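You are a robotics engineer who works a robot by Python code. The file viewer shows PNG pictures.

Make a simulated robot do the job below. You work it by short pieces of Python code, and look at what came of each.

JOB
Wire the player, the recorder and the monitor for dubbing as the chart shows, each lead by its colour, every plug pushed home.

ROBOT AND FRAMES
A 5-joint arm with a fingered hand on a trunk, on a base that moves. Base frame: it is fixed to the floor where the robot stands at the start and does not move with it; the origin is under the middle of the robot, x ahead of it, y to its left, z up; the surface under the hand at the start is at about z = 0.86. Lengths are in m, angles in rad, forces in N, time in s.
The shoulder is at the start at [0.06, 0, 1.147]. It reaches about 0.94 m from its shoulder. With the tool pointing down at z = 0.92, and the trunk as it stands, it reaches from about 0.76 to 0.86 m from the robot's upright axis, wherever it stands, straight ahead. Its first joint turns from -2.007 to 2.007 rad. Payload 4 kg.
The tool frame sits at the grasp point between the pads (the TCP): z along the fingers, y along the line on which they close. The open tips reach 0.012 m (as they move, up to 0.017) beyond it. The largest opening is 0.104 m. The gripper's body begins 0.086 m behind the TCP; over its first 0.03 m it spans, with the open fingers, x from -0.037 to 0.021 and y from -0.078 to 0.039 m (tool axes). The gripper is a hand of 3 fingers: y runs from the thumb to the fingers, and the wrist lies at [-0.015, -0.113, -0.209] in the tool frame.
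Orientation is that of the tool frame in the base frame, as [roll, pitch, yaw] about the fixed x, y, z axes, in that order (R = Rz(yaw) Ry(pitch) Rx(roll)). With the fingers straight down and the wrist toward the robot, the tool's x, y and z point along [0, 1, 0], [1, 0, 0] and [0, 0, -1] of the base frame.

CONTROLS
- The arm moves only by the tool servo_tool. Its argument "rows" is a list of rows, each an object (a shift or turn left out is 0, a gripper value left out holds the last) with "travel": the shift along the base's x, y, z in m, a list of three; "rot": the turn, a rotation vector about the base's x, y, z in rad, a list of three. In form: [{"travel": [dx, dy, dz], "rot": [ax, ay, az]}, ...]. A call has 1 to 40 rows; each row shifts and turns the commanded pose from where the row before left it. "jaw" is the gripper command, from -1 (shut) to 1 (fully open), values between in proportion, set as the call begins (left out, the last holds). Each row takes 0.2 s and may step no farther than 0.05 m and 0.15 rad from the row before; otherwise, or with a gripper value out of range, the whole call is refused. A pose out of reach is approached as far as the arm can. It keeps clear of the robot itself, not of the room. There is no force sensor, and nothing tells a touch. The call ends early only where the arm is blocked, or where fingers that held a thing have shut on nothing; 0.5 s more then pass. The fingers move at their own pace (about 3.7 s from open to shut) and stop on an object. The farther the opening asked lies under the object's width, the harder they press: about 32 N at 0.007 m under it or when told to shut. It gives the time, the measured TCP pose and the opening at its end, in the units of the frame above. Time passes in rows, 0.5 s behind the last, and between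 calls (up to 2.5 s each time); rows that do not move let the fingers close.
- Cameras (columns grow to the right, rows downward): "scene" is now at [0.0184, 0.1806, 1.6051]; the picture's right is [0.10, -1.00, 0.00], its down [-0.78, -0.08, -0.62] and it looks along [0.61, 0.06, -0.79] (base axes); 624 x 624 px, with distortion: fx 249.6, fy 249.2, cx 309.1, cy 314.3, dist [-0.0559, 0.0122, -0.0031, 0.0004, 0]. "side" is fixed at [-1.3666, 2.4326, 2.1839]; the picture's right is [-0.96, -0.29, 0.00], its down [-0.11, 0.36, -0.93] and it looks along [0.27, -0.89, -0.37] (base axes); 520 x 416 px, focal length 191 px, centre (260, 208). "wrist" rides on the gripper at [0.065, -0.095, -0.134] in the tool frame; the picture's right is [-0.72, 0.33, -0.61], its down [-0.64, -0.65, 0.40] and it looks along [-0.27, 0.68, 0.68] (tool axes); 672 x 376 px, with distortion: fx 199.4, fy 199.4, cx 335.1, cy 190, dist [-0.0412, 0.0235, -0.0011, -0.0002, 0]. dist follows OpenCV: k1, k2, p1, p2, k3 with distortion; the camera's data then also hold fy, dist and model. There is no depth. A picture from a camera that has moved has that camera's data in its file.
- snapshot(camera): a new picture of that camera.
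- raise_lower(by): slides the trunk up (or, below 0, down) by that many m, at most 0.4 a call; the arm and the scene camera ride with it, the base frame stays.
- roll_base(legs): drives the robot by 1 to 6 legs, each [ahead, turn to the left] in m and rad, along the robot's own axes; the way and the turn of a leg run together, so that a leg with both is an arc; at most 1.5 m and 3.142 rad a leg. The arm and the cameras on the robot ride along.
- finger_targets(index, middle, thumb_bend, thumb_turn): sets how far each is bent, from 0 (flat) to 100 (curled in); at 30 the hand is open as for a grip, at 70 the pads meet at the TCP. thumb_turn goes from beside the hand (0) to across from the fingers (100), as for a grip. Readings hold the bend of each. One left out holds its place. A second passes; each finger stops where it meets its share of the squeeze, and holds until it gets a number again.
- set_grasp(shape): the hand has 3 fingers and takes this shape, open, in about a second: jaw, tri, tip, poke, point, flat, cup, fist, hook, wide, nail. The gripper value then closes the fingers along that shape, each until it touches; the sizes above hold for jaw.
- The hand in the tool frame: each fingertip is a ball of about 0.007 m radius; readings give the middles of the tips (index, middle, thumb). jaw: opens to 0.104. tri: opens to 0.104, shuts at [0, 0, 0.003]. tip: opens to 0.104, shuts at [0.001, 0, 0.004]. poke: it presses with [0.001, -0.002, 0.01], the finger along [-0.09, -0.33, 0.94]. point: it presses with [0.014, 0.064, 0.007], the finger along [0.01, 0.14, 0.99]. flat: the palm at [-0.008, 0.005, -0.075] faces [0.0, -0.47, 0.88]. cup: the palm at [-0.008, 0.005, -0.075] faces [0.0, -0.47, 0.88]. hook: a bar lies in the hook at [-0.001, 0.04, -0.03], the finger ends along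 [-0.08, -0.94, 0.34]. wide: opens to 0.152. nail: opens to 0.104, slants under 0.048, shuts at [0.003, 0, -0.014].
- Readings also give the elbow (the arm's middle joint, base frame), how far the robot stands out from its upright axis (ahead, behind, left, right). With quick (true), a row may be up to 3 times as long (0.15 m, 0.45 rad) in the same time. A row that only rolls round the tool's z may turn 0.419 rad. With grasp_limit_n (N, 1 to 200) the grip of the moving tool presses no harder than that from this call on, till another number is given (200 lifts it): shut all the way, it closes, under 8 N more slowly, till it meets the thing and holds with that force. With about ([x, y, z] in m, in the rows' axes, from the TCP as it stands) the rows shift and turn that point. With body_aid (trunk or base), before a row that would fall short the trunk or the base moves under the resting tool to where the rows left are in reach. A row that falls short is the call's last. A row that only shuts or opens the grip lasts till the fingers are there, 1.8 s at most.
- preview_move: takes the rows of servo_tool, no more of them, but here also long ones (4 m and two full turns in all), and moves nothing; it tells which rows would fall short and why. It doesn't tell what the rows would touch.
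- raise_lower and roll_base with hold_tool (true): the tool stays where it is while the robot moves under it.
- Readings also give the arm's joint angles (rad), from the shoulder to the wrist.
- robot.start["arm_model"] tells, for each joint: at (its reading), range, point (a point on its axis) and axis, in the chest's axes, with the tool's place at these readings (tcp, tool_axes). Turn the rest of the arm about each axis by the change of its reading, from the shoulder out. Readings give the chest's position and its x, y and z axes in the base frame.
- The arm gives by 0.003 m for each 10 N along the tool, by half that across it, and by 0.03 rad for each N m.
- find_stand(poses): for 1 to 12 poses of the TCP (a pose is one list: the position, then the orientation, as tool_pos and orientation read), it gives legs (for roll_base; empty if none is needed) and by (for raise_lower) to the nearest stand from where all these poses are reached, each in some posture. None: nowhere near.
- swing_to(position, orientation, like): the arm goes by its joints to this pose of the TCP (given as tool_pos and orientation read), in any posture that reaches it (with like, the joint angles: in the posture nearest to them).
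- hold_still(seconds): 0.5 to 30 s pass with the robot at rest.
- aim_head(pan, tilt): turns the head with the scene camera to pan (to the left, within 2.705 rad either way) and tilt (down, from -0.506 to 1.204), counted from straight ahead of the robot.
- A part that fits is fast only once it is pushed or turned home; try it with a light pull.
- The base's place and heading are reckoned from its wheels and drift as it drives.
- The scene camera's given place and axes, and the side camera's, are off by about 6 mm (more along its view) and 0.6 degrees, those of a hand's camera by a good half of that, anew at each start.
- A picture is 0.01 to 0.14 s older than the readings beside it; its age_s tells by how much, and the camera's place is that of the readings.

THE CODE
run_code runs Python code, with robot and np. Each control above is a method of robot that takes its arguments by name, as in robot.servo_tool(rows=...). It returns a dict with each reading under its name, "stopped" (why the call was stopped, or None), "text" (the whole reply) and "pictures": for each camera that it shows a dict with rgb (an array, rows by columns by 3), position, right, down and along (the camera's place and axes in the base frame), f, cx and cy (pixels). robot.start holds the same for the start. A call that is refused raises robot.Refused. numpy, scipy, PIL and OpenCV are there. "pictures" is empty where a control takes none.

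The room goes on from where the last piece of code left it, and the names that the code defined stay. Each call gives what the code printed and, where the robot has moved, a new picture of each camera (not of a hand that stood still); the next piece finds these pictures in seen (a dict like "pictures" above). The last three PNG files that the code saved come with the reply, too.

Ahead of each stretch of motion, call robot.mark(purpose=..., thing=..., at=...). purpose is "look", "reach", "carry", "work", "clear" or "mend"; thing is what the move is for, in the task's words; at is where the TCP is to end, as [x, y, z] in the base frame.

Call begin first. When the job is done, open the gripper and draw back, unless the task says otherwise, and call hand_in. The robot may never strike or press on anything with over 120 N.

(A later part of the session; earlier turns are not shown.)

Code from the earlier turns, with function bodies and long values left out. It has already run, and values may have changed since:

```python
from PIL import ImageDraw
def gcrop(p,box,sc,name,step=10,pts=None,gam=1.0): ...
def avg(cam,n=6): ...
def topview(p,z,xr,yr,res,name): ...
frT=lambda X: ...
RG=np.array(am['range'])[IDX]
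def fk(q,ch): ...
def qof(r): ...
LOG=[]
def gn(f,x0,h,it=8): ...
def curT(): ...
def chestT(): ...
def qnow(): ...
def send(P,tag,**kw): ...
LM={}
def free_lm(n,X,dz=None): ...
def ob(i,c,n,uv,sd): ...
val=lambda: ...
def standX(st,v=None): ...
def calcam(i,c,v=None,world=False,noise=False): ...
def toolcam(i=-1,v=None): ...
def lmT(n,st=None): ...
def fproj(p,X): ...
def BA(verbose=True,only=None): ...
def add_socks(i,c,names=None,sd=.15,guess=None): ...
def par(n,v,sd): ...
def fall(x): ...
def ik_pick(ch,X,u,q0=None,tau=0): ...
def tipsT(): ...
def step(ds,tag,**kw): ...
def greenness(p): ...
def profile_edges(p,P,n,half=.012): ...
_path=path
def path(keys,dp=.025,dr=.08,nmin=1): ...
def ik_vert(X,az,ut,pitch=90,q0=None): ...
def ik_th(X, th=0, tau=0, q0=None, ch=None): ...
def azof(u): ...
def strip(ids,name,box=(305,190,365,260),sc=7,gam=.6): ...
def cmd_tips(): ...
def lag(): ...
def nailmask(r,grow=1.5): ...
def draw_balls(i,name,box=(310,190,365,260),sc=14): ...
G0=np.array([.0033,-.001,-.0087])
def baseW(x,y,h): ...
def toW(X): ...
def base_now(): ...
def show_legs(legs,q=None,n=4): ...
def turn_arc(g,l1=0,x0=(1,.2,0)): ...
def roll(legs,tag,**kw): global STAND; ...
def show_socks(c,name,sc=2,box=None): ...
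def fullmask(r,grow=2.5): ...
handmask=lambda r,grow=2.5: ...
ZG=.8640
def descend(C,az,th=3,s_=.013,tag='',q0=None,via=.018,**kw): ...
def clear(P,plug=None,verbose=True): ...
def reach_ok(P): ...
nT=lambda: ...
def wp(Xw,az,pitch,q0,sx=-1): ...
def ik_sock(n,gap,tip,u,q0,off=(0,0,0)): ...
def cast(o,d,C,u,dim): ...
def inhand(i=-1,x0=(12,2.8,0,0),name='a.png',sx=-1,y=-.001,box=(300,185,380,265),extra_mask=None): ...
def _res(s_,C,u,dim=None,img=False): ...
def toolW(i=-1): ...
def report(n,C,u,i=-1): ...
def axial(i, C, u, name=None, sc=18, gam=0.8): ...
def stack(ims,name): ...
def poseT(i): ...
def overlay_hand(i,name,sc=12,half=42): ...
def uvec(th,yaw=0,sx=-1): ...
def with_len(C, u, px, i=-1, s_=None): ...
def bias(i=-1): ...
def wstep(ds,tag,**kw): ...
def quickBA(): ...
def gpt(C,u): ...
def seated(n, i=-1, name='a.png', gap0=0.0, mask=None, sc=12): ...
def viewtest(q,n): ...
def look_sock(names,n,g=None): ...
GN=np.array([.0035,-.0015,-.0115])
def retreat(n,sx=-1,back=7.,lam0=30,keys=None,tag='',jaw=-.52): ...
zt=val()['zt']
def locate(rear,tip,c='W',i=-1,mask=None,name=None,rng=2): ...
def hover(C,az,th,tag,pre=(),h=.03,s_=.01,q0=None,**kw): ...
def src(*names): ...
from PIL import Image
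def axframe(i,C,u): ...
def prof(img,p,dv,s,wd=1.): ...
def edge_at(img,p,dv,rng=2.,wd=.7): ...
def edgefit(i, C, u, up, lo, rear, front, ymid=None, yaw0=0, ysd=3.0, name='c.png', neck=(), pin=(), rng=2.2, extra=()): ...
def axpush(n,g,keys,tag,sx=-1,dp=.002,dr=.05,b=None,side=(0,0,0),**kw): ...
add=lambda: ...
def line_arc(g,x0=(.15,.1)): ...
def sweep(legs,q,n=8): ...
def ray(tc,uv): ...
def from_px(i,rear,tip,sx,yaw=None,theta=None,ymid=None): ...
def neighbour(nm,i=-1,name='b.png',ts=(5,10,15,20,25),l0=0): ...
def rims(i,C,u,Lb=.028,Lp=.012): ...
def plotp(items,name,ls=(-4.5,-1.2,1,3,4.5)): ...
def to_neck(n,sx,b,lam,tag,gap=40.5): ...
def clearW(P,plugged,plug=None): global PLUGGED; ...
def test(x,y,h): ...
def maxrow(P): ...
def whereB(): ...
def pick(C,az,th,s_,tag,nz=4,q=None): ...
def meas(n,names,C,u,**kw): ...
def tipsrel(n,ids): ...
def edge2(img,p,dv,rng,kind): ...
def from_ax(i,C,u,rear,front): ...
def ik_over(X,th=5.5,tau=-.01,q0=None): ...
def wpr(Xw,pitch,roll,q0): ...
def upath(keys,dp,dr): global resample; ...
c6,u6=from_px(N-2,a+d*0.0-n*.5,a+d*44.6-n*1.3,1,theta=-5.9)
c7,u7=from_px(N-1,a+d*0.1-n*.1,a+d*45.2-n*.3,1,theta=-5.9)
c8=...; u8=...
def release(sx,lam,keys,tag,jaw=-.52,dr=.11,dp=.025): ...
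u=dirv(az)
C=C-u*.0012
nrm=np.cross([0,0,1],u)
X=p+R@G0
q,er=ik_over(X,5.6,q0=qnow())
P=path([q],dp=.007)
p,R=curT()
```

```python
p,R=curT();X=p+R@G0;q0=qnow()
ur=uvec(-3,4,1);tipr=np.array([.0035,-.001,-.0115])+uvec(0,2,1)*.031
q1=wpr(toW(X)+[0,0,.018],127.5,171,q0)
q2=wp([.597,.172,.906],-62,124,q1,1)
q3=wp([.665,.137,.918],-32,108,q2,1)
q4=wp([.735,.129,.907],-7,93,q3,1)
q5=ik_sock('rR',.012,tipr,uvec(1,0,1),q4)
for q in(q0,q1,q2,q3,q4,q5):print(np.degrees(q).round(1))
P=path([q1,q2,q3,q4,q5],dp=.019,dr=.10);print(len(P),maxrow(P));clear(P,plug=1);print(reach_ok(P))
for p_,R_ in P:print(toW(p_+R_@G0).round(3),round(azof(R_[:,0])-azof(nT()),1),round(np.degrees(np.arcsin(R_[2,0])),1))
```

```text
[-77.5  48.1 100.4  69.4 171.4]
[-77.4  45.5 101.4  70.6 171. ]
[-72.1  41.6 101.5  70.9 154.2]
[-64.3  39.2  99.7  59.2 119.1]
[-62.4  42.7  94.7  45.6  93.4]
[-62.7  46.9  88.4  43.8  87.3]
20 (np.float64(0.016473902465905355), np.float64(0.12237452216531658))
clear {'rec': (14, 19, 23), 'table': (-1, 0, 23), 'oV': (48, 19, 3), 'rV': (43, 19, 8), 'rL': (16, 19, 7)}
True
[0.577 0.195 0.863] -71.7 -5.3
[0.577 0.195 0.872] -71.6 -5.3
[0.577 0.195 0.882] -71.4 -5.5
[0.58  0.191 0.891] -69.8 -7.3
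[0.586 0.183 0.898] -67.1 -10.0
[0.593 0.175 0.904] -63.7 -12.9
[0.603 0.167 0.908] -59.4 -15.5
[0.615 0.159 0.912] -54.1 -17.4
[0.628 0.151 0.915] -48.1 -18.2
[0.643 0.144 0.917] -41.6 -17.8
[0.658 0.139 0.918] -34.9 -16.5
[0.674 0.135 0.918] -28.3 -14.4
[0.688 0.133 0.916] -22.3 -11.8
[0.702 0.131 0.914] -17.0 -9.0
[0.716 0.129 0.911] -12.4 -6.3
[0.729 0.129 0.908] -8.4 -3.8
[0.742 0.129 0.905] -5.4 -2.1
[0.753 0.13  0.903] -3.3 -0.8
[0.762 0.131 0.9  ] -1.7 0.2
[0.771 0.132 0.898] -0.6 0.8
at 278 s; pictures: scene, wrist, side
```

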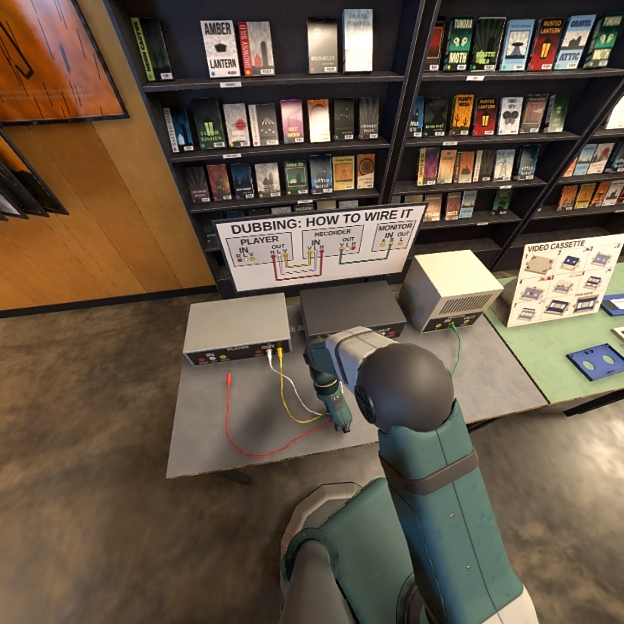

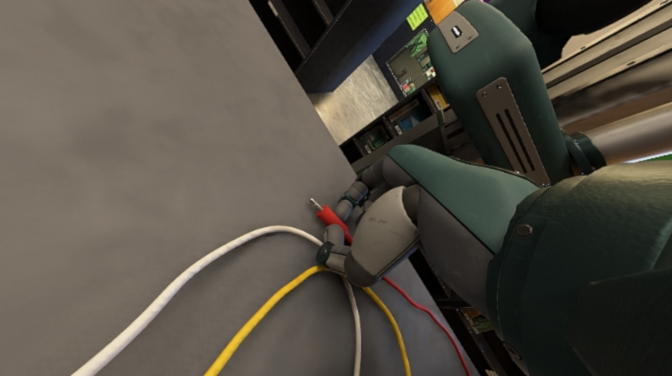

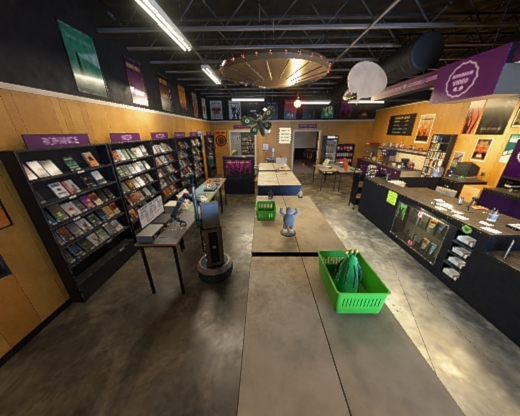

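```python
robot.mark(purpose='carry',thing='red plug to the recorder IN R socket',at=frT(P[-1][0]).tolist())
send(P,'r2 carry',jaw=-1,grasp_limit_n=7);print(lag())
Image.fromarray(LOG[-1]['W']['rgb'].astype(np.uint8)[130:290,230:430]).resize((1200,960),Image.LANCZOS).save('a.png')
```

```text
r2 carry t 282.0 stop None tcp [0.6598, 0.3191, 0.8899] w 0.0049 tips [[0.0038, 0.0077, -0.0127], [-0.0085, -0.003, -0.0579], [0.0024, -0.0133, -0.015]] bend [75.0, 100.0, 50.0, 100.0] q [-62.6  46.8  88.6  43.8  87.1] base [0.0768, 0.2131, -0.888] chz 1.147
  n 19 T [0.7241 0.1066 0.8906] err mm [-1.09 -1.02  0.39] deg [-0.17 -0.12  0.09]
[-0.37  0.86  1.11]
at 282 s; pictures: scene, wrist, side, a.png
```

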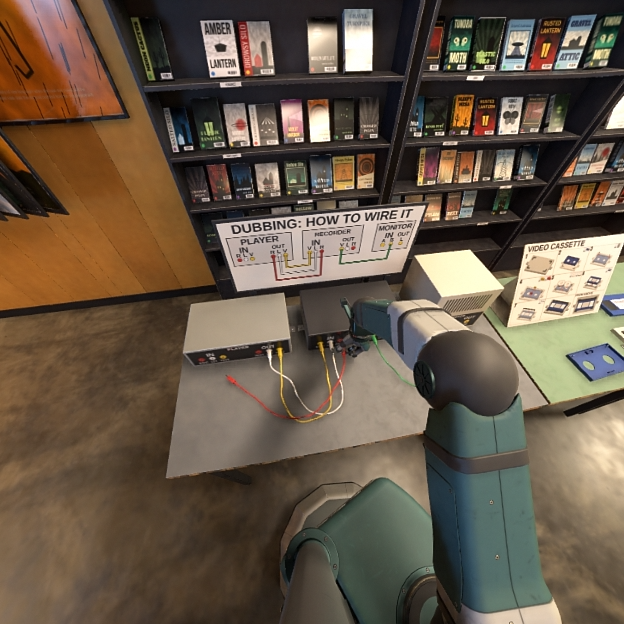

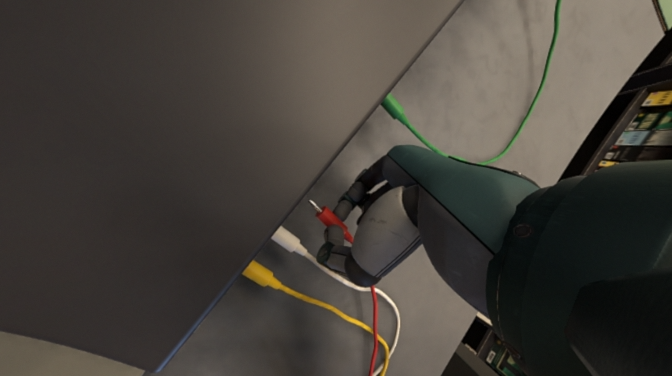

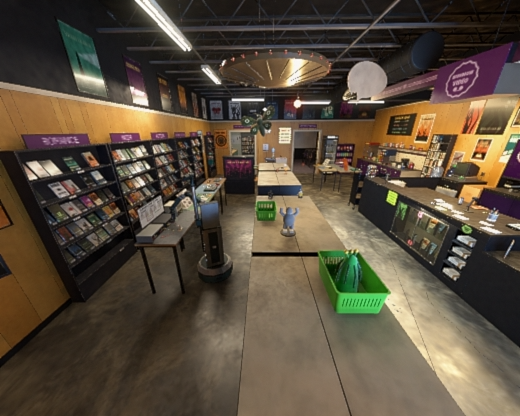

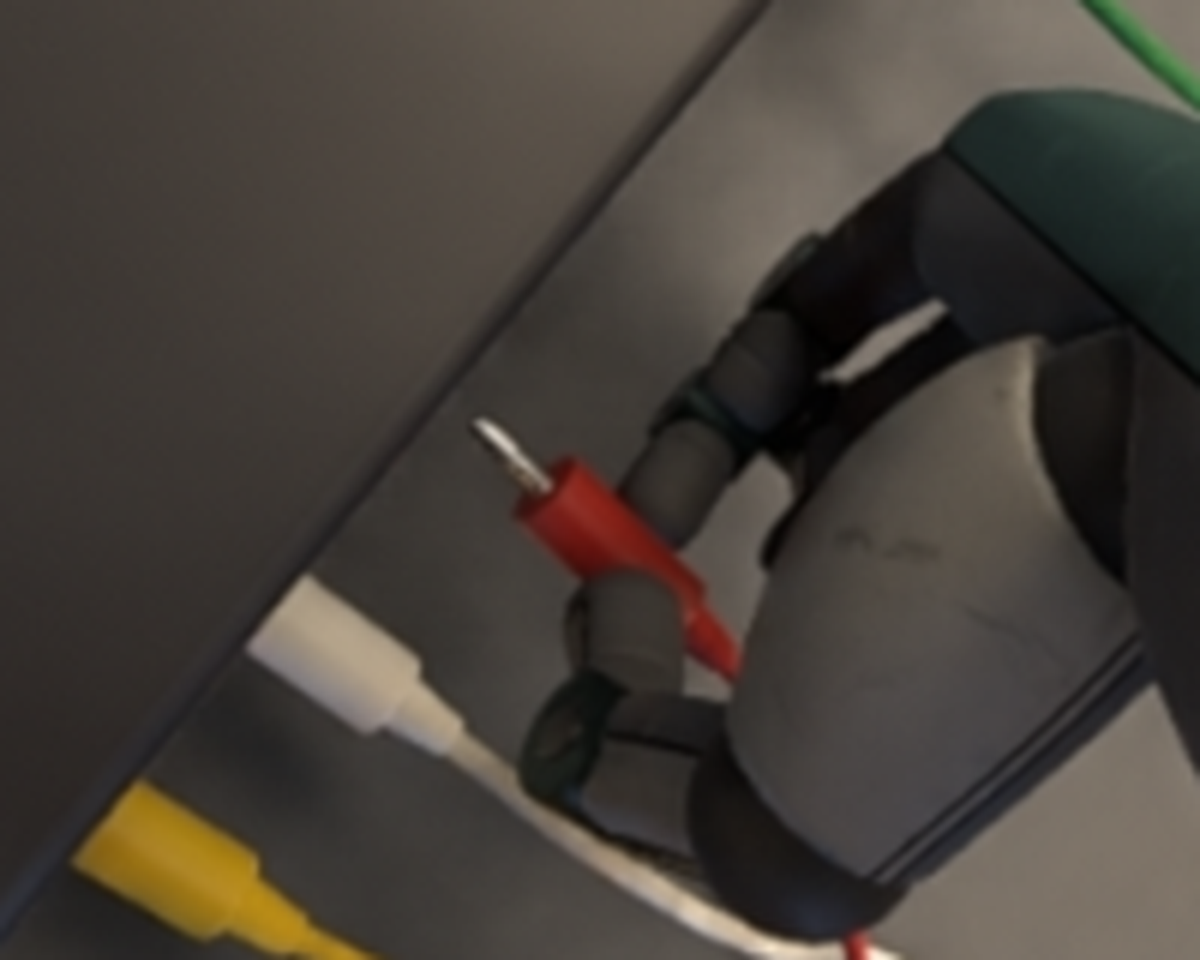

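```python
cr=np.array([.0035-.009,-.002,-.0115]);ur=uvec(-3,5,1)
stack([axial(i,cr,ur) for i in(120,121)],'a.png')
stack([axial(i,cr,ur) for i in(106,107,108)],'b.png')
print(c6,u6,c7,u7,c8,u8)
for i in (106,107,108,109,120,121):print(i,LOG[i]['r']['fingertips'])
b=neighbour('rL',-1,'c.png');print(b,bias())
```

```text
120 model length px 31.44 a [342.7873 231.1039] d [-0.7045 -0.7097]
121 model length px 31.44 a [342.7873 231.1039] d [-0.7045 -0.7097]
106 model length px 31.44 a [342.7873 231.1039] d [-0.7045 -0.7097]
107 model length px 31.44 a [342.7873 231.1039] d [-0.7045 -0.7097]
108 model length px 31.44 a [342.7873 231.1039] d [-0.7045 -0.7097]
[-0.0062  0.0005 -0.0084] [ 0.9925 -0.067  -0.1024] [-0.0052 -0.0007 -0.0105] [ 0.9932 -0.0555 -0.1025] [-0.0044 -0.0011 -0.0114] [ 0.9913 -0.0869 -0.0991]
106 [[0.0035, 0.0095, -0.0127], [-0.0085, -0.0039, -0.053], [0.002, -0.0129, -0.0153]]
107 [[0.0032, 0.0084, -0.0132], [-0.0083, -0.0027, -0.0589], [0.002, -0.0129, -0.0153]]
108 [[0.0032, 0.0084, -0.0132], [-0.0083, -0.0027, -0.0589], [0.002, -0.0129, -0.0153]]
109 [[0.0032, 0.0084, -0.0132], [-0.0083, -0.0027, -0.0589], [0.002, -0.0129, -0.0153]]
120 [[0.0042, 0.0096, -0.0145], [-0.0084, -0.0041, -0.0565], [0.0034, -0.0134, -0.0149]]
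121 [[0.0038, 0.0077, -0.0127], [-0.0085, -0.003, -0.0579], [0.0024, -0.0133, -0.015]]
rL edges [[-0.45, -0.15], [-0.45, -0.1], [-0.55, 0.05], [-0.55, 0.05], [-0.35, -0.0]] => hand bias mm [-0.   -0.19 -0.04]
-1 model length px 34.68 a [295.2923 245.4873] d [-0.8145 -0.5801]
[-0.     -0.0002 -0.    ] [ 0. -0.  0.]
at 282 s; pictures: a.png, b.png, c.png
```

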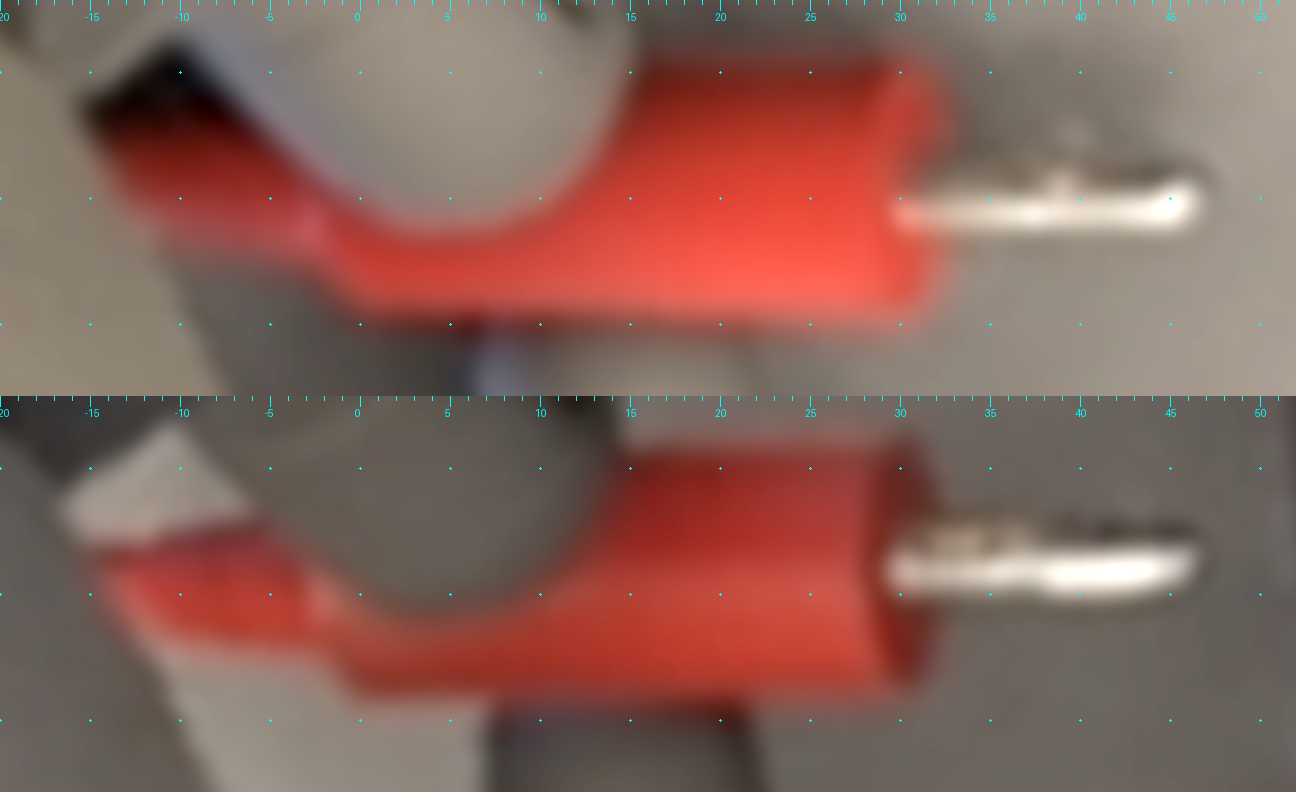

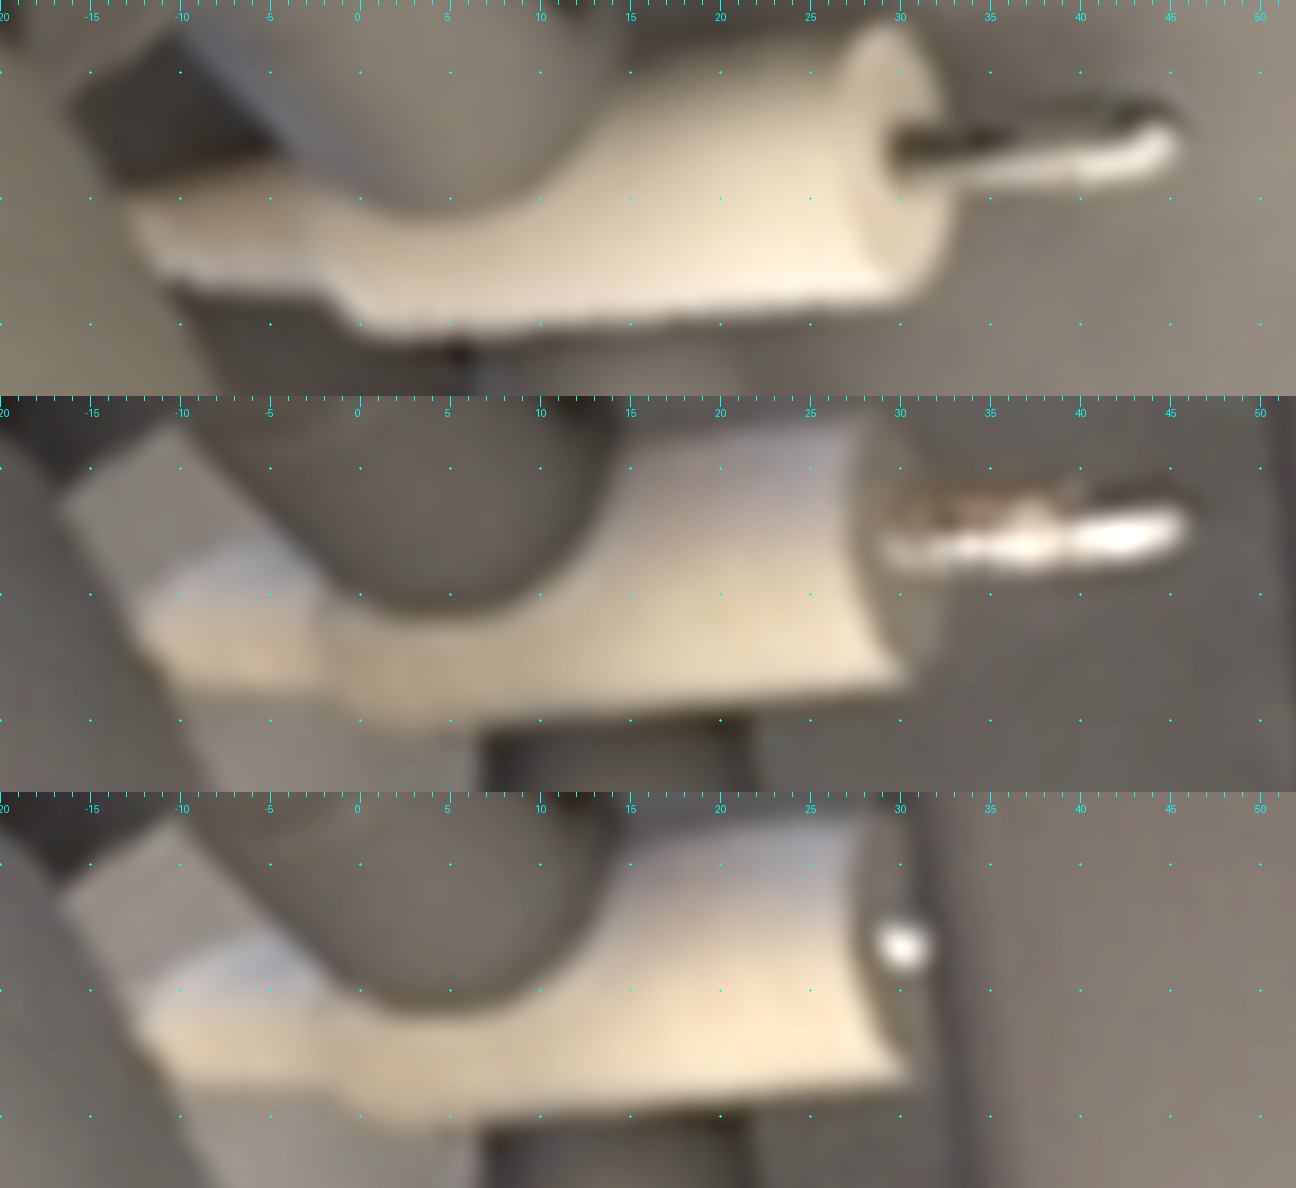

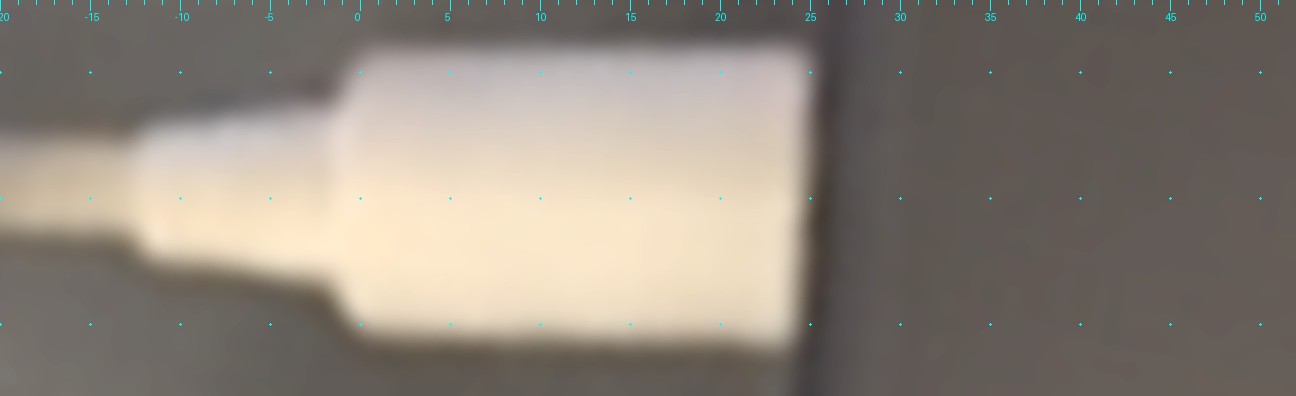

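```python
COL=np.array([1,-.5,-.5])
for i in(106,107,120,121):
    tc,a,d,n=axframe(i,cr,ur)
    l0=lambda t:{106:.9-.1*t,107:.9-.1*t,120:-.5,121:-.85-.025*t}[i]
    lo=[(t,round(l0(t)+7+edge_at(tc['rgb'],a+d*t+n*(l0(t)+7),n,1.6)[0],2)) for t in(1,3,5,10,14,18,24,26)]
    up=[(t,round(l0(t)-7+edge_at(tc['rgb'],a+d*t+n*(l0(t)-7),n,1.6)[0],2)) for t in(17,19,21,23,25)]
    print(i,'lo',[(t,float(v)) for t,v in lo],'up',[(t,float(v)) for t,v in up])
tc,a,d,n=axframe(121,cr,ur)
print('120');c20,u20=from_px(120,a+d*(-.8)+n*(-.5),a+d*44.6+n*(-.4),1,theta=-5.6)
print('121');c21,u21=from_px(121,a+d*(-.8)+n*(-.85),a+d*44.3+n*(-2.1),1,theta=-5.6)
print('107');c07,u07=from_px(107,a+d*(-.8)+n*(1.0),a+d*43.6+n*(-4.2),1,theta=-5.8)
for i,c_,u_ in((120,c20,u20),(121,c21,u21),(107,c07,u07)):print(i,c_,u_,rims(i,c_,u_))
plotp([(120,c20,u20,0),(121,c21,u21,0),(106,c07,u07,0),(107,c07,u07,0)],'a.png')
p,R=toolW(120);print('on table heights',(p+R@c20)[2]-zt,(p+R@(c20+u20*.028))[2]-zt)
p,R=toolW(106);print('on table heights w',(p+R@c07)[2]-zt,(p+R@(c07+u07*.028))[2]-zt)
for i in (107,108,109):report('rL',c07,u07,i);report('rL',c7,u7,i);report('rL',c8,u8,i)
report('rR',c21,u21)
```

```text
106 lo [(1, 7.4), (3, 7.6), (5, 7.45), (10, 7.05), (14, 6.7), (18, 6.35), (24, 5.95), (26, 5.8)] up [(17, -6.5), (19, -6.4), (21, -6.6), (23, -8.55), (25, -7.0)]
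107 lo [(1, 7.1), (3, 7.3), (5, 7.25), (10, 6.8), (14, 6.4), (18, 6.05), (24, 5.45), (26, 5.25)] up [(17, -8.35), (19, -8.6), (21, -9.0), (23, -9.1), (25, -9.3)]
120 lo [(1, 6.2), (3, 6.25), (5, 6.35), (10, 6.25), (14, 6.3), (18, 6.5), (24, 6.75), (26, 6.8)] up [(17, -7.6), (19, -7.5), (21, -7.4), (23, -7.5), (25, -7.4)]
121 lo [(1, 5.87), (3, 5.87), (5, 5.82), (10, 6.0), (14, 5.9), (18, 5.65), (24, 5.55), (26, 5.6)] up [(17, -8.28), (19, -8.18), (21, -8.18), (23, -8.18), (25, -8.23)]
120
[  9.82 -11.57  -5.6    3.15] [-0.21 -0.19  0.23  0.12  0.02]
121
[  9.6  -11.78  -5.6    1.17] [-0.15 -0.13  0.16  0.08  0.01]
107
[  9.72 -12.35  -5.79  -4.63] [-0.49 -0.35  0.5   0.17  0.04]
120 [-0.0063 -0.0019 -0.0106] [ 0.9937  0.055  -0.0974] [31.6362 16.6038  4.5981]
121 [-0.0061 -0.0025 -0.0108] [ 0.995   0.0204 -0.0975] [31.4634 16.8269  4.9558]
107 [-0.0061 -0.001  -0.0114] [ 0.9917 -0.0806 -0.1006] [30.396  17.1889  5.9366]
on table heights 0.006316570405915822 0.00651488193022709
on table heights w 0.007526930983449143 0.007452123118080745
tip - socket mm [-14.57  -0.54   1.86] yaw -0.6 pitch 8.1 | by readings [-14.09 -33.87   6.14]
tip - socket mm [-13.6   -1.1    0.49] yaw -1.9 pitch 7.3 | by readings [-13.11 -34.42   4.78]
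tip - socket mm [-12.89  -0.28   2.06] yaw -0.3 pitch 8.3 | by readings [-12.41 -33.6    6.35]
tip - socket mm [-5.26 -0.2  -0.23] yaw -1.9 pitch 8.1 | by readings [-14.09 -33.87   6.14]
tip - socket mm [-4.3  -0.78 -1.6 ] yaw -3.1 pitch 7.3 | by readings [-13.11 -34.42   4.78]
tip - socket mm [-3.56  0.02 -0.03] yaw -1.5 pitch 8.2 | by readings [-12.41 -33.6    6.35]
tip - socket mm [2.08 0.53 0.65] yaw -1.9 pitch 8.1 | by readings [-14.09 -33.87   6.14]
tip - socket mm [ 3.04 -0.04 -0.72] yaw -3.1 pitch 7.3 | by readings [-13.11 -34.42   4.78]
tip - socket mm [3.77 0.76 0.85] yaw -1.5 pitch 8.3 | by readings [-12.41 -33.6    6.35]
tip - socket mm [-13.86  -1.51   4.12] yaw -4.8 pitch 4.7 | by readings [-13.86  -1.51   4.12]
at 282 s; pictures: a.png
```

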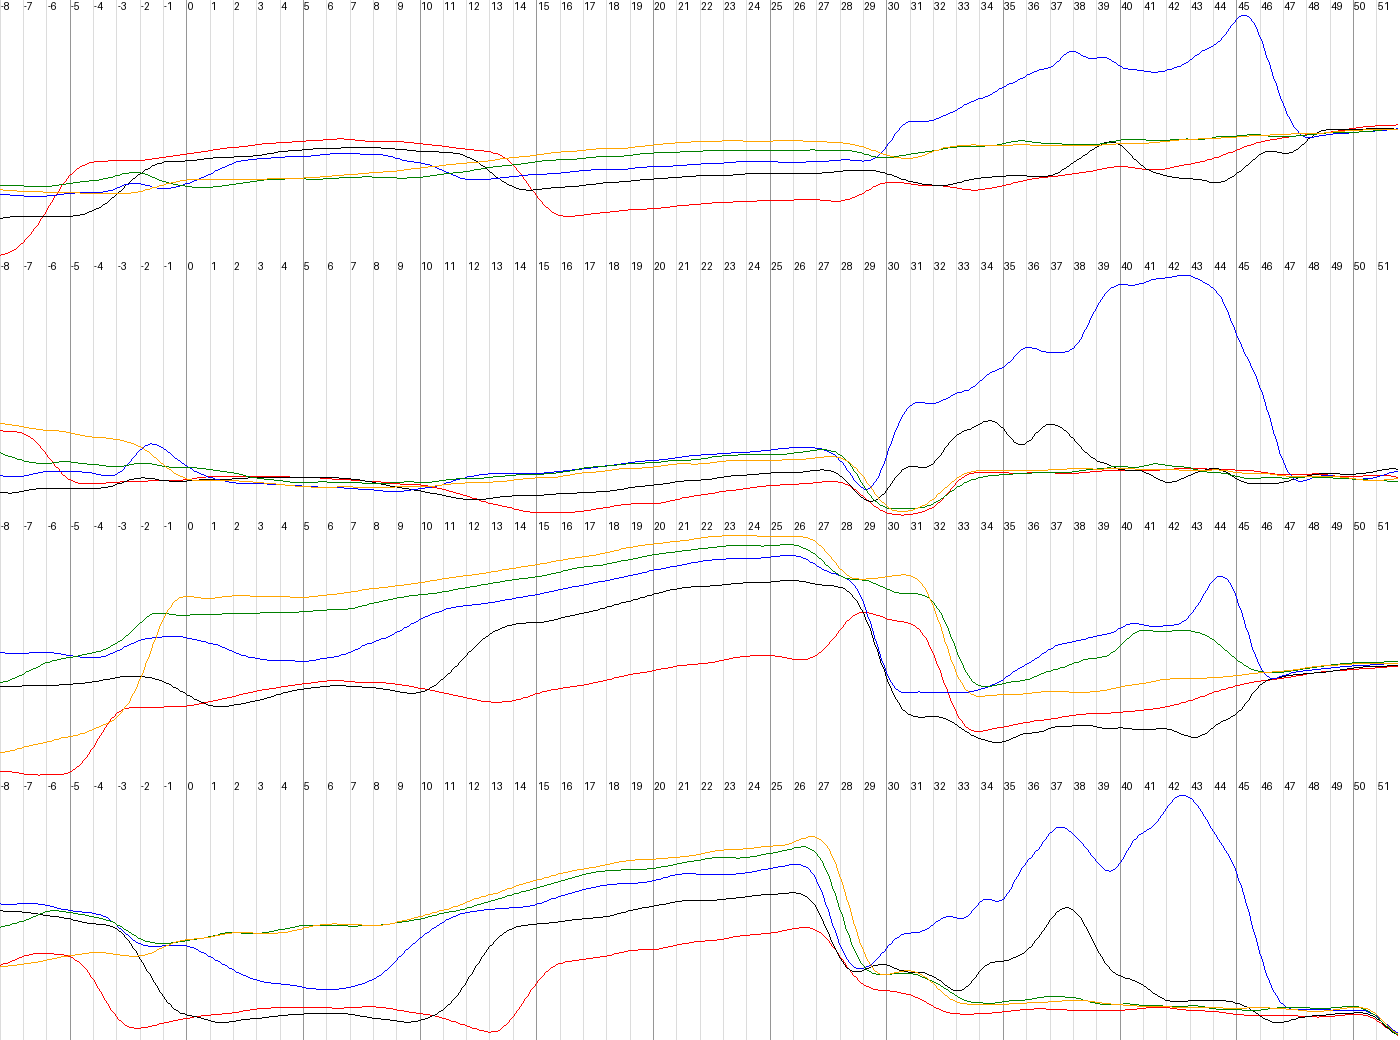

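```python
LOG[121]['W']=avg('wrist',10)
def plotc(items,name,w,ls=(-4.5,-3,0,3,4.5)):
    W_,H_=1400,300;I=Image.new('RGB',(W_,H_*len(items)),'white');dr=ImageDraw.Draw(I);s=np.arange(-8,52,.1)
    for k,(i,c_,u_,l0) in enumerate(items):
        tc,a,d,n_=axframe(i,c_,u_);Y=[prof(tc['rgb'],a+n_*(l+l0),d,s,.5)@w for l in ls];lo,hi=np.min(Y),np.max(Y)
        for t in range(-8,52):x=(t+8)/60*W_;dr.line([x,k*H_,x,(k+1)*H_],fill=(220,220,220) if t%5 else (150,150,150));dr.text((x+1,k*H_),str(t),fill='black')
        for y,col in zip(Y,('red','black','blue','green','orange')):dr.line([((t+8)/60*W_,(k+1)*H_-5-(v-lo)/(hi-lo)*(H_-20)) for t,v in zip(s,y)],fill=col)
    I.save(name)
plotc([(120,c20,u20,0),(121,c21,u21,0)],'a.png',[1,0,0])
plotc([(120,c20,u20,0),(121,c21,u21,0)],'b.png',[1,-.5,-.5])
S=avg('scene',6);gcrop(S,(315,325,385,385),16,'c.png',10,gam=.7)
```

```text
at 282 s; pictures: a.png, b.png, c.png
```

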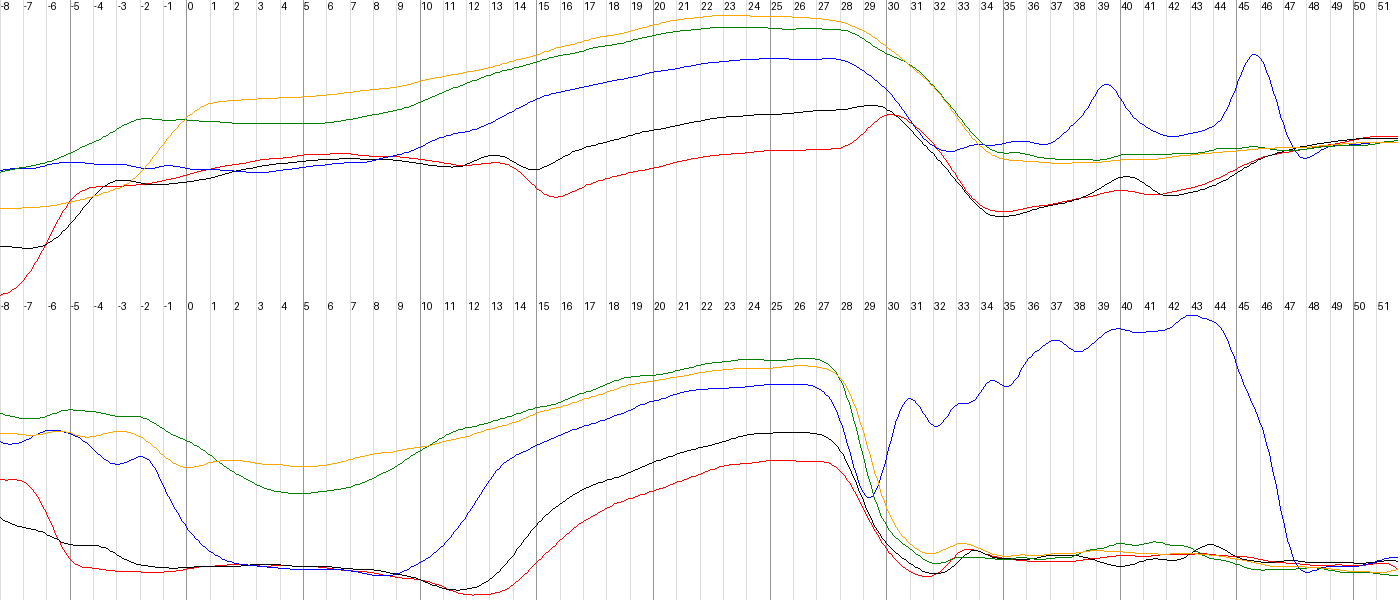

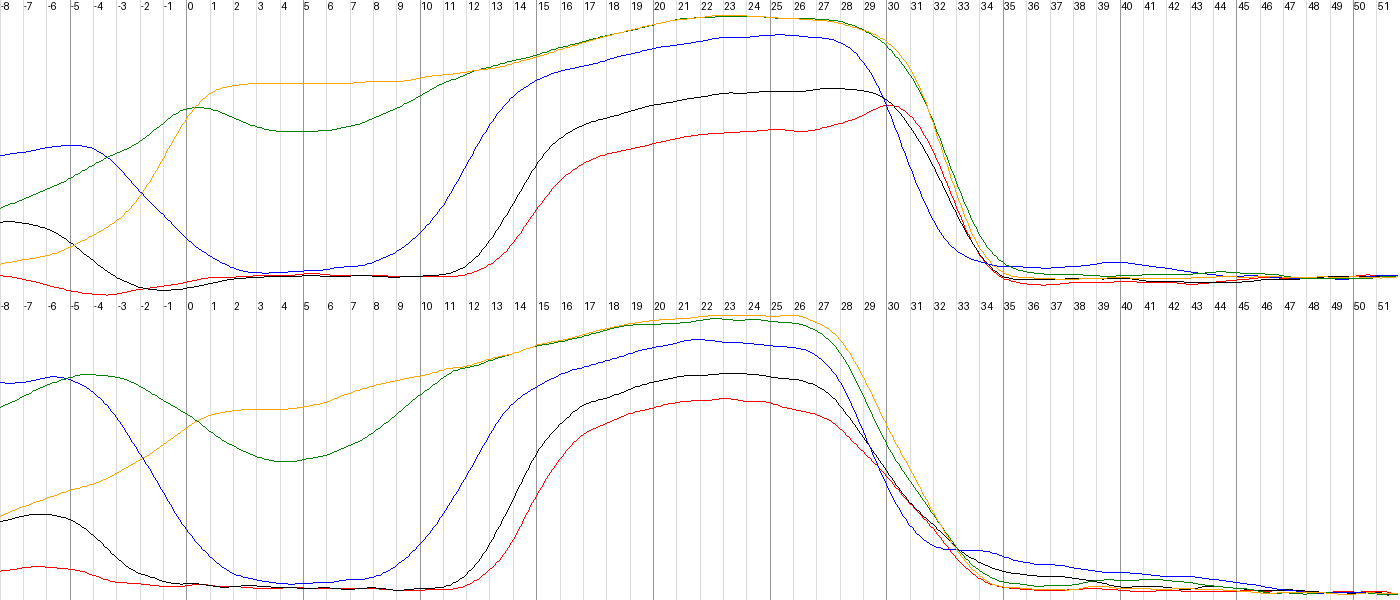

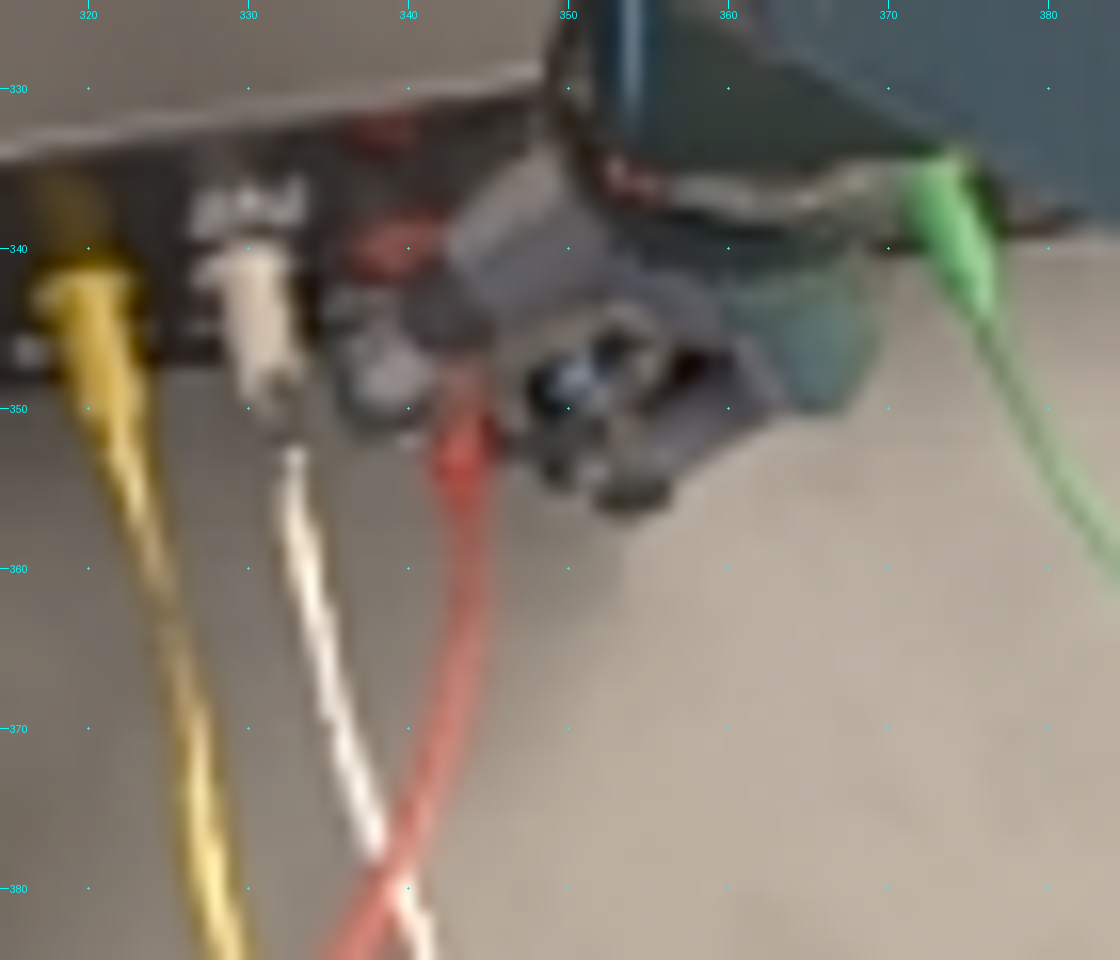

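```python
tip=c21+u21*.04
for lam,yw in((2,0),(2,4),(0,3),(-1,3),(-2,2.5)):
    q=ik_sock('rR',.0035,tip,uvec(lam,yw,1),qnow(),off=-b);p,R=fk(q,chestT());U=R@u21
    print(lam,yw,np.degrees(q).round(1),'yaw',round(azof(U)-azof(nT()),1),'pitch',round(np.degrees(np.arcsin(U[2])),1));clear([(p,R),(p+nT()*.007,R)])
p,R=poseT(109);print(standX(6),standX(7))
for i in range(107,116):
    p,R=toolW(i);print(LOG[i]['tag'],((p+R@gpt(c07,u07)-LM['rL'](val()))*1e3).round(2),(np.degrees(np.arcsin(R.T@[1,0,0]))).round(1))
```

```text
2 0 [-62.9  48.2  86.8  43.4  88.1] yaw -5.5 pitch 5.4
clear {'rec': (9, 1, 16), 'table': (23, 0, 1), 'oV': (47, 1, 3), 'rV': (37, 1, 8), 'rL': (11, 1, 7)}
2 4 [-62.6  47.4  88.8  39.7  84.6] yaw -2.3 pitch 7.8
clear {'rec': (7, 1, 15), 'table': (22, 0, 1), 'oV': (45, 1, 3), 'rV': (38, 1, 8), 'rL': (13, 1, 7)}
0 3 [-62.6  48.3  86.5  43.3  84.2] yaw -1.9 pitch 5.6
clear {'rec': (6, 1, 15), 'table': (23, 0, 1), 'oV': (45, 1, 3), 'rV': (39, 1, 8), 'rL': (13, 1, 7)}
-1 3 [-62.5  48.7  85.6  44.6  83.6] yaw -1.3 pitch 4.8
clear {'rec': (5, 1, 15), 'table': (23, 0, 1), 'oV': (45, 0, 3), 'rV': (39, 1, 8), 'rL': (13, 1, 7)}
-2 2.5 [-62.5  49.2  84.4  46.4  83.4] yaw -1.1 pitch 3.7
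clear {'rec': (4, 1, 15), 'table': (24, 0, 1), 'oV': (45, 0, 3), 'rV': (40, 1, 8), 'rL': (14, 1, 7)}
(array([[ 0.9992, -0.0395,  0.    ],
       [ 0.0395,  0.9992,  0.    ],
       [ 0.    ,  0.    ,  1.    ]]), array([ 0.0477, -0.002 ,  0.    ])) (array([[ 0.9991, -0.0415,  0.    ],
       [ 0.0415,  0.9991,  0.    ],
       [ 0.    ,  0.    ,  1.    ]]), array([ 0.0477, -0.0015,  0.    ]))
w2 carry [-44.55  -0.21  -2.41] [88.9 -0.3  1.1]
w2 near [-35.22   0.78  -4.5 ] [87.8 -1.3  1.8]
w2 start [-27.89   1.51  -3.64] [87.8 -1.2  1.8]
w2 push [-21.34  -0.76   0.77] [67.8 -0.1 22.2]
w2 push2 [-19.25  -0.1    0.86] [67.6 -0.1 22.4]
w2 back [-44.05  -1.07   0.07] [60.9  0.  29.1]
w2 neck [-41.19   0.51   1.21] [60.9  0.  29.1]
w2 press [-35.05  -2.66   0.22] [61.  -0.3 29. ]
w2 square [-34.44  -1.49   0.37] [61.  -0.5 29. ]
at 282 s; pictures: none, as the robot has not moved
```

```python
q=ik_sock('rR',.0035,tip,uvec(0,3,1),qnow(),off=-b+[0,0,-.0001])
P=_path([q],.004,.03,tip,3);print(len(P));assert reach_ok(P)
send(P,'r2 near');print(lag());b2=neighbour('rL',-1,'c.png',ts=(4,7,10,13));report('rR',c21,u21)
stack([axial(i,c21,u21) for i in(121,122)],'a.png')
```

```text
5
r2 near t 283.2 stop None tcp [0.6688, 0.3212, 0.8857] w 0.0049 tips [[0.0038, 0.0077, -0.0127], [-0.0085, -0.003, -0.0579], [0.0024, -0.0133, -0.015]] bend [75.0, 100.0, 50.0, 100.0] q [-62.7  48.7  85.9  44.1  84.4] base [0.0768, 0.2131, -0.888] chz 1.147
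  n 4 T [0.7346 0.107  0.8868] err mm [0.35 0.84 0.85] deg [-0.12  0.48  0.12]
[-0.12  1.6   1.9 ]
rL edges [[-0.5, -0.2], [-0.5, -0.1], [-0.45, -0.0], [-0.4, -0.0]] => hand bias mm [-0.   -0.2  -0.04]
-1 model length px 34.34 a [305.613  251.8332] d [-0.7795 -0.6264]
tip - socket mm [-3.07  1.15  0.52] yaw -1.8 pitch 5.1 | by readings [-3.07  1.15  0.52]
121 model length px 30.57 a [342.5957 232.139 ] d [-0.7232 -0.6907]
122 model length px 30.57 a [342.5957 232.139 ] d [-0.7232 -0.6907]
at 283 s; pictures: scene, wrist, side, c.png, a.png
```

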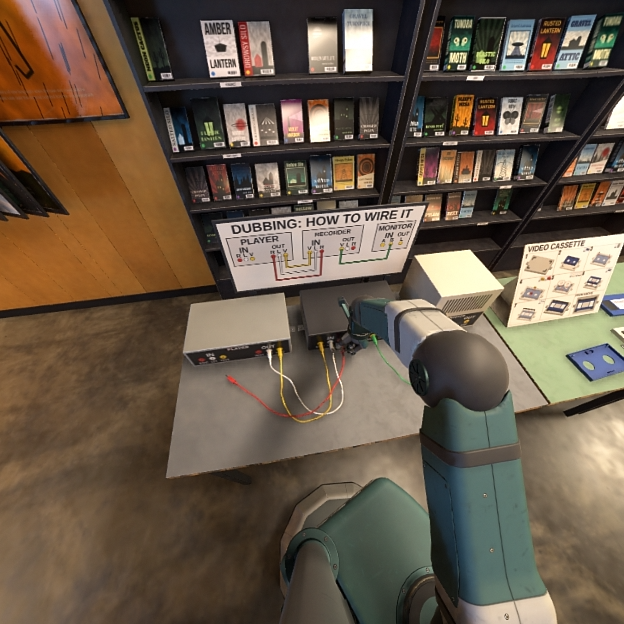

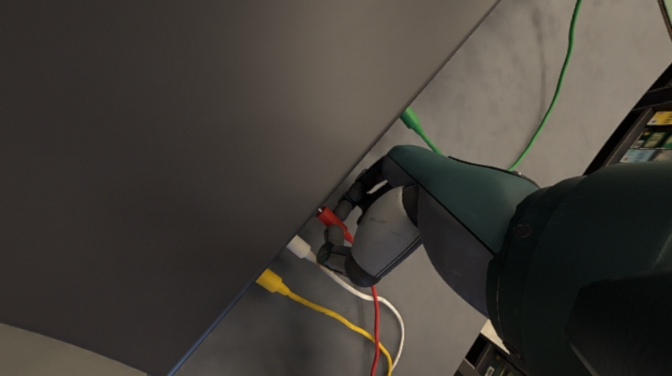

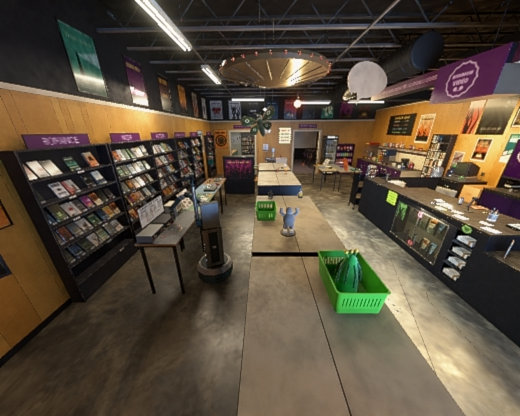

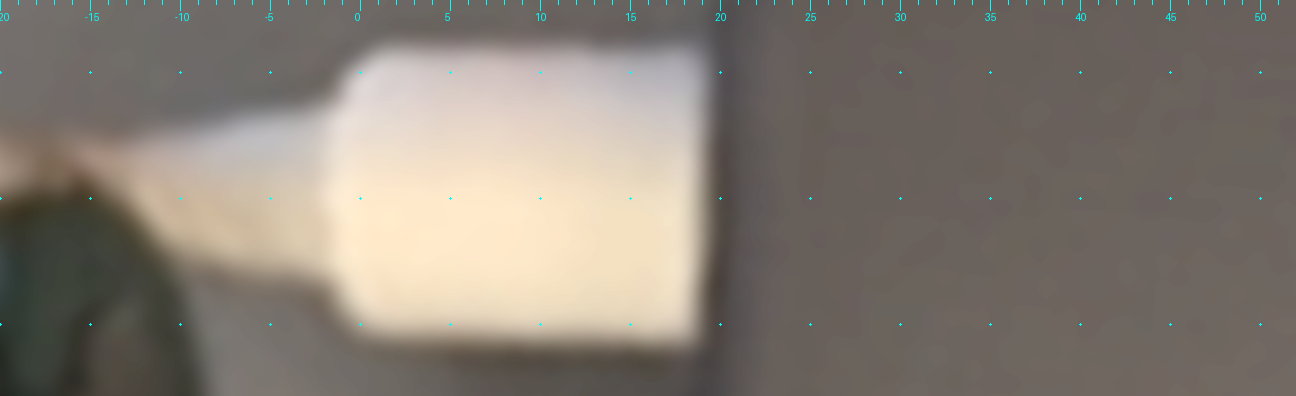

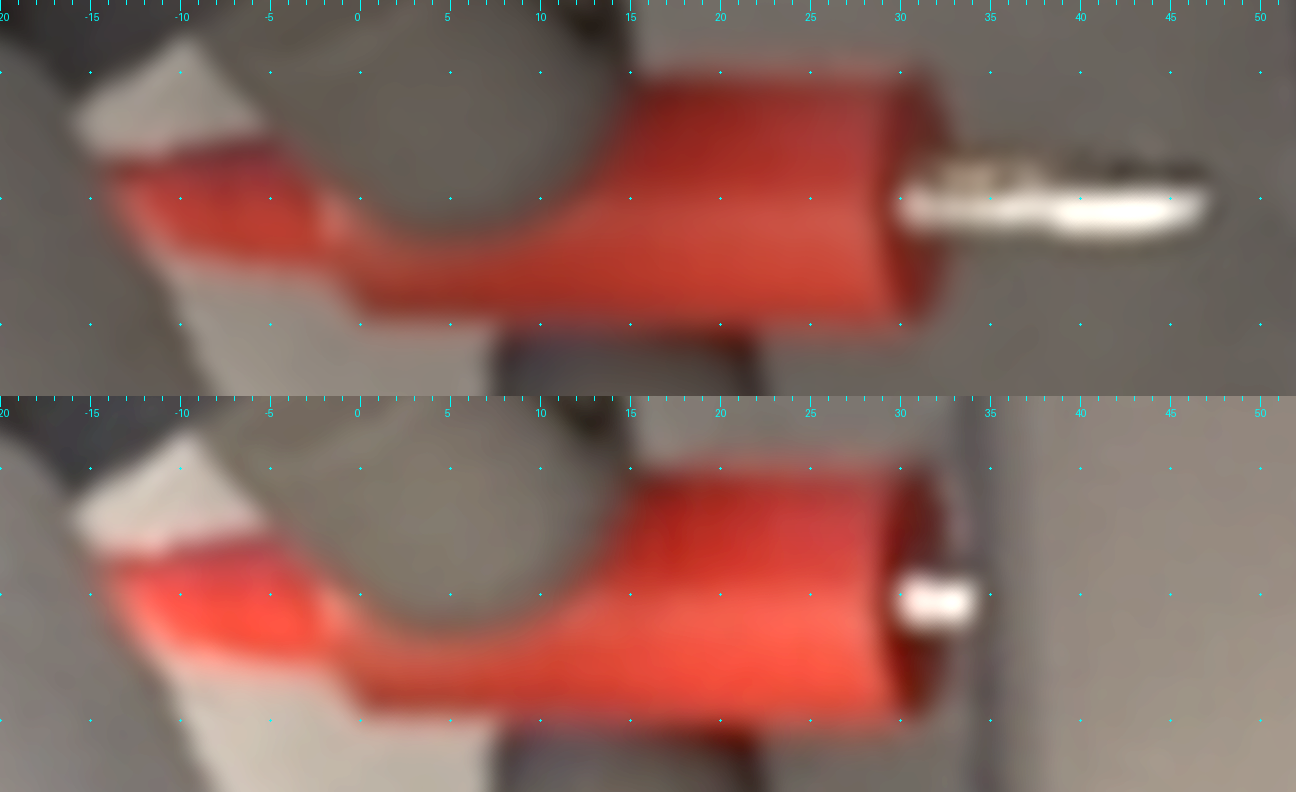

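```python
p,R=curT();robot.mark(purpose='work',thing='push the red plug home in the recorder IN R socket',at=frT(p+nT()*.015).tolist())
wstep([[.4,-1.4,-.7],[1.2,0,0],[2.4,0,0],[2.2,0,0]],'r2 start');print(lag());report('rR',c21,u21)
stack([axial(i,c21,u21) for i in(122,123)],'a.png')
```

```text
r2 start t 284.4 stop None tcp [0.6732, 0.3203, 0.8841] w 0.0053 tips [[0.0038, 0.0077, -0.0127], [-0.0085, -0.003, -0.0579], [0.0004, -0.0133, -0.0143]] bend [75.0, 100.0, 50.0, 100.0] q [-62.5  49.6  84.5  44.6  84.3] base [0.0768, 0.2131, -0.888] chz 1.1469
  T [0.7397 0.1057 0.8843] moved mm [ 5.04 -1.33 -2.5 ] deg [ 0.15 -0.11 -0.22]
[-1.68  2.08 -0.32]
tip - socket mm [ 1.98 -0.14 -1.94] yaw -2.0 pitch 5.2 | by readings [ 1.98 -0.14 -1.94]
122 model length px 30.57 a [342.5957 232.139 ] d [-0.7232 -0.6907]
123 model length px 30.57 a [342.5957 232.139 ] d [-0.7232 -0.6907]
at 284 s; pictures: scene, wrist, side, a.png
```

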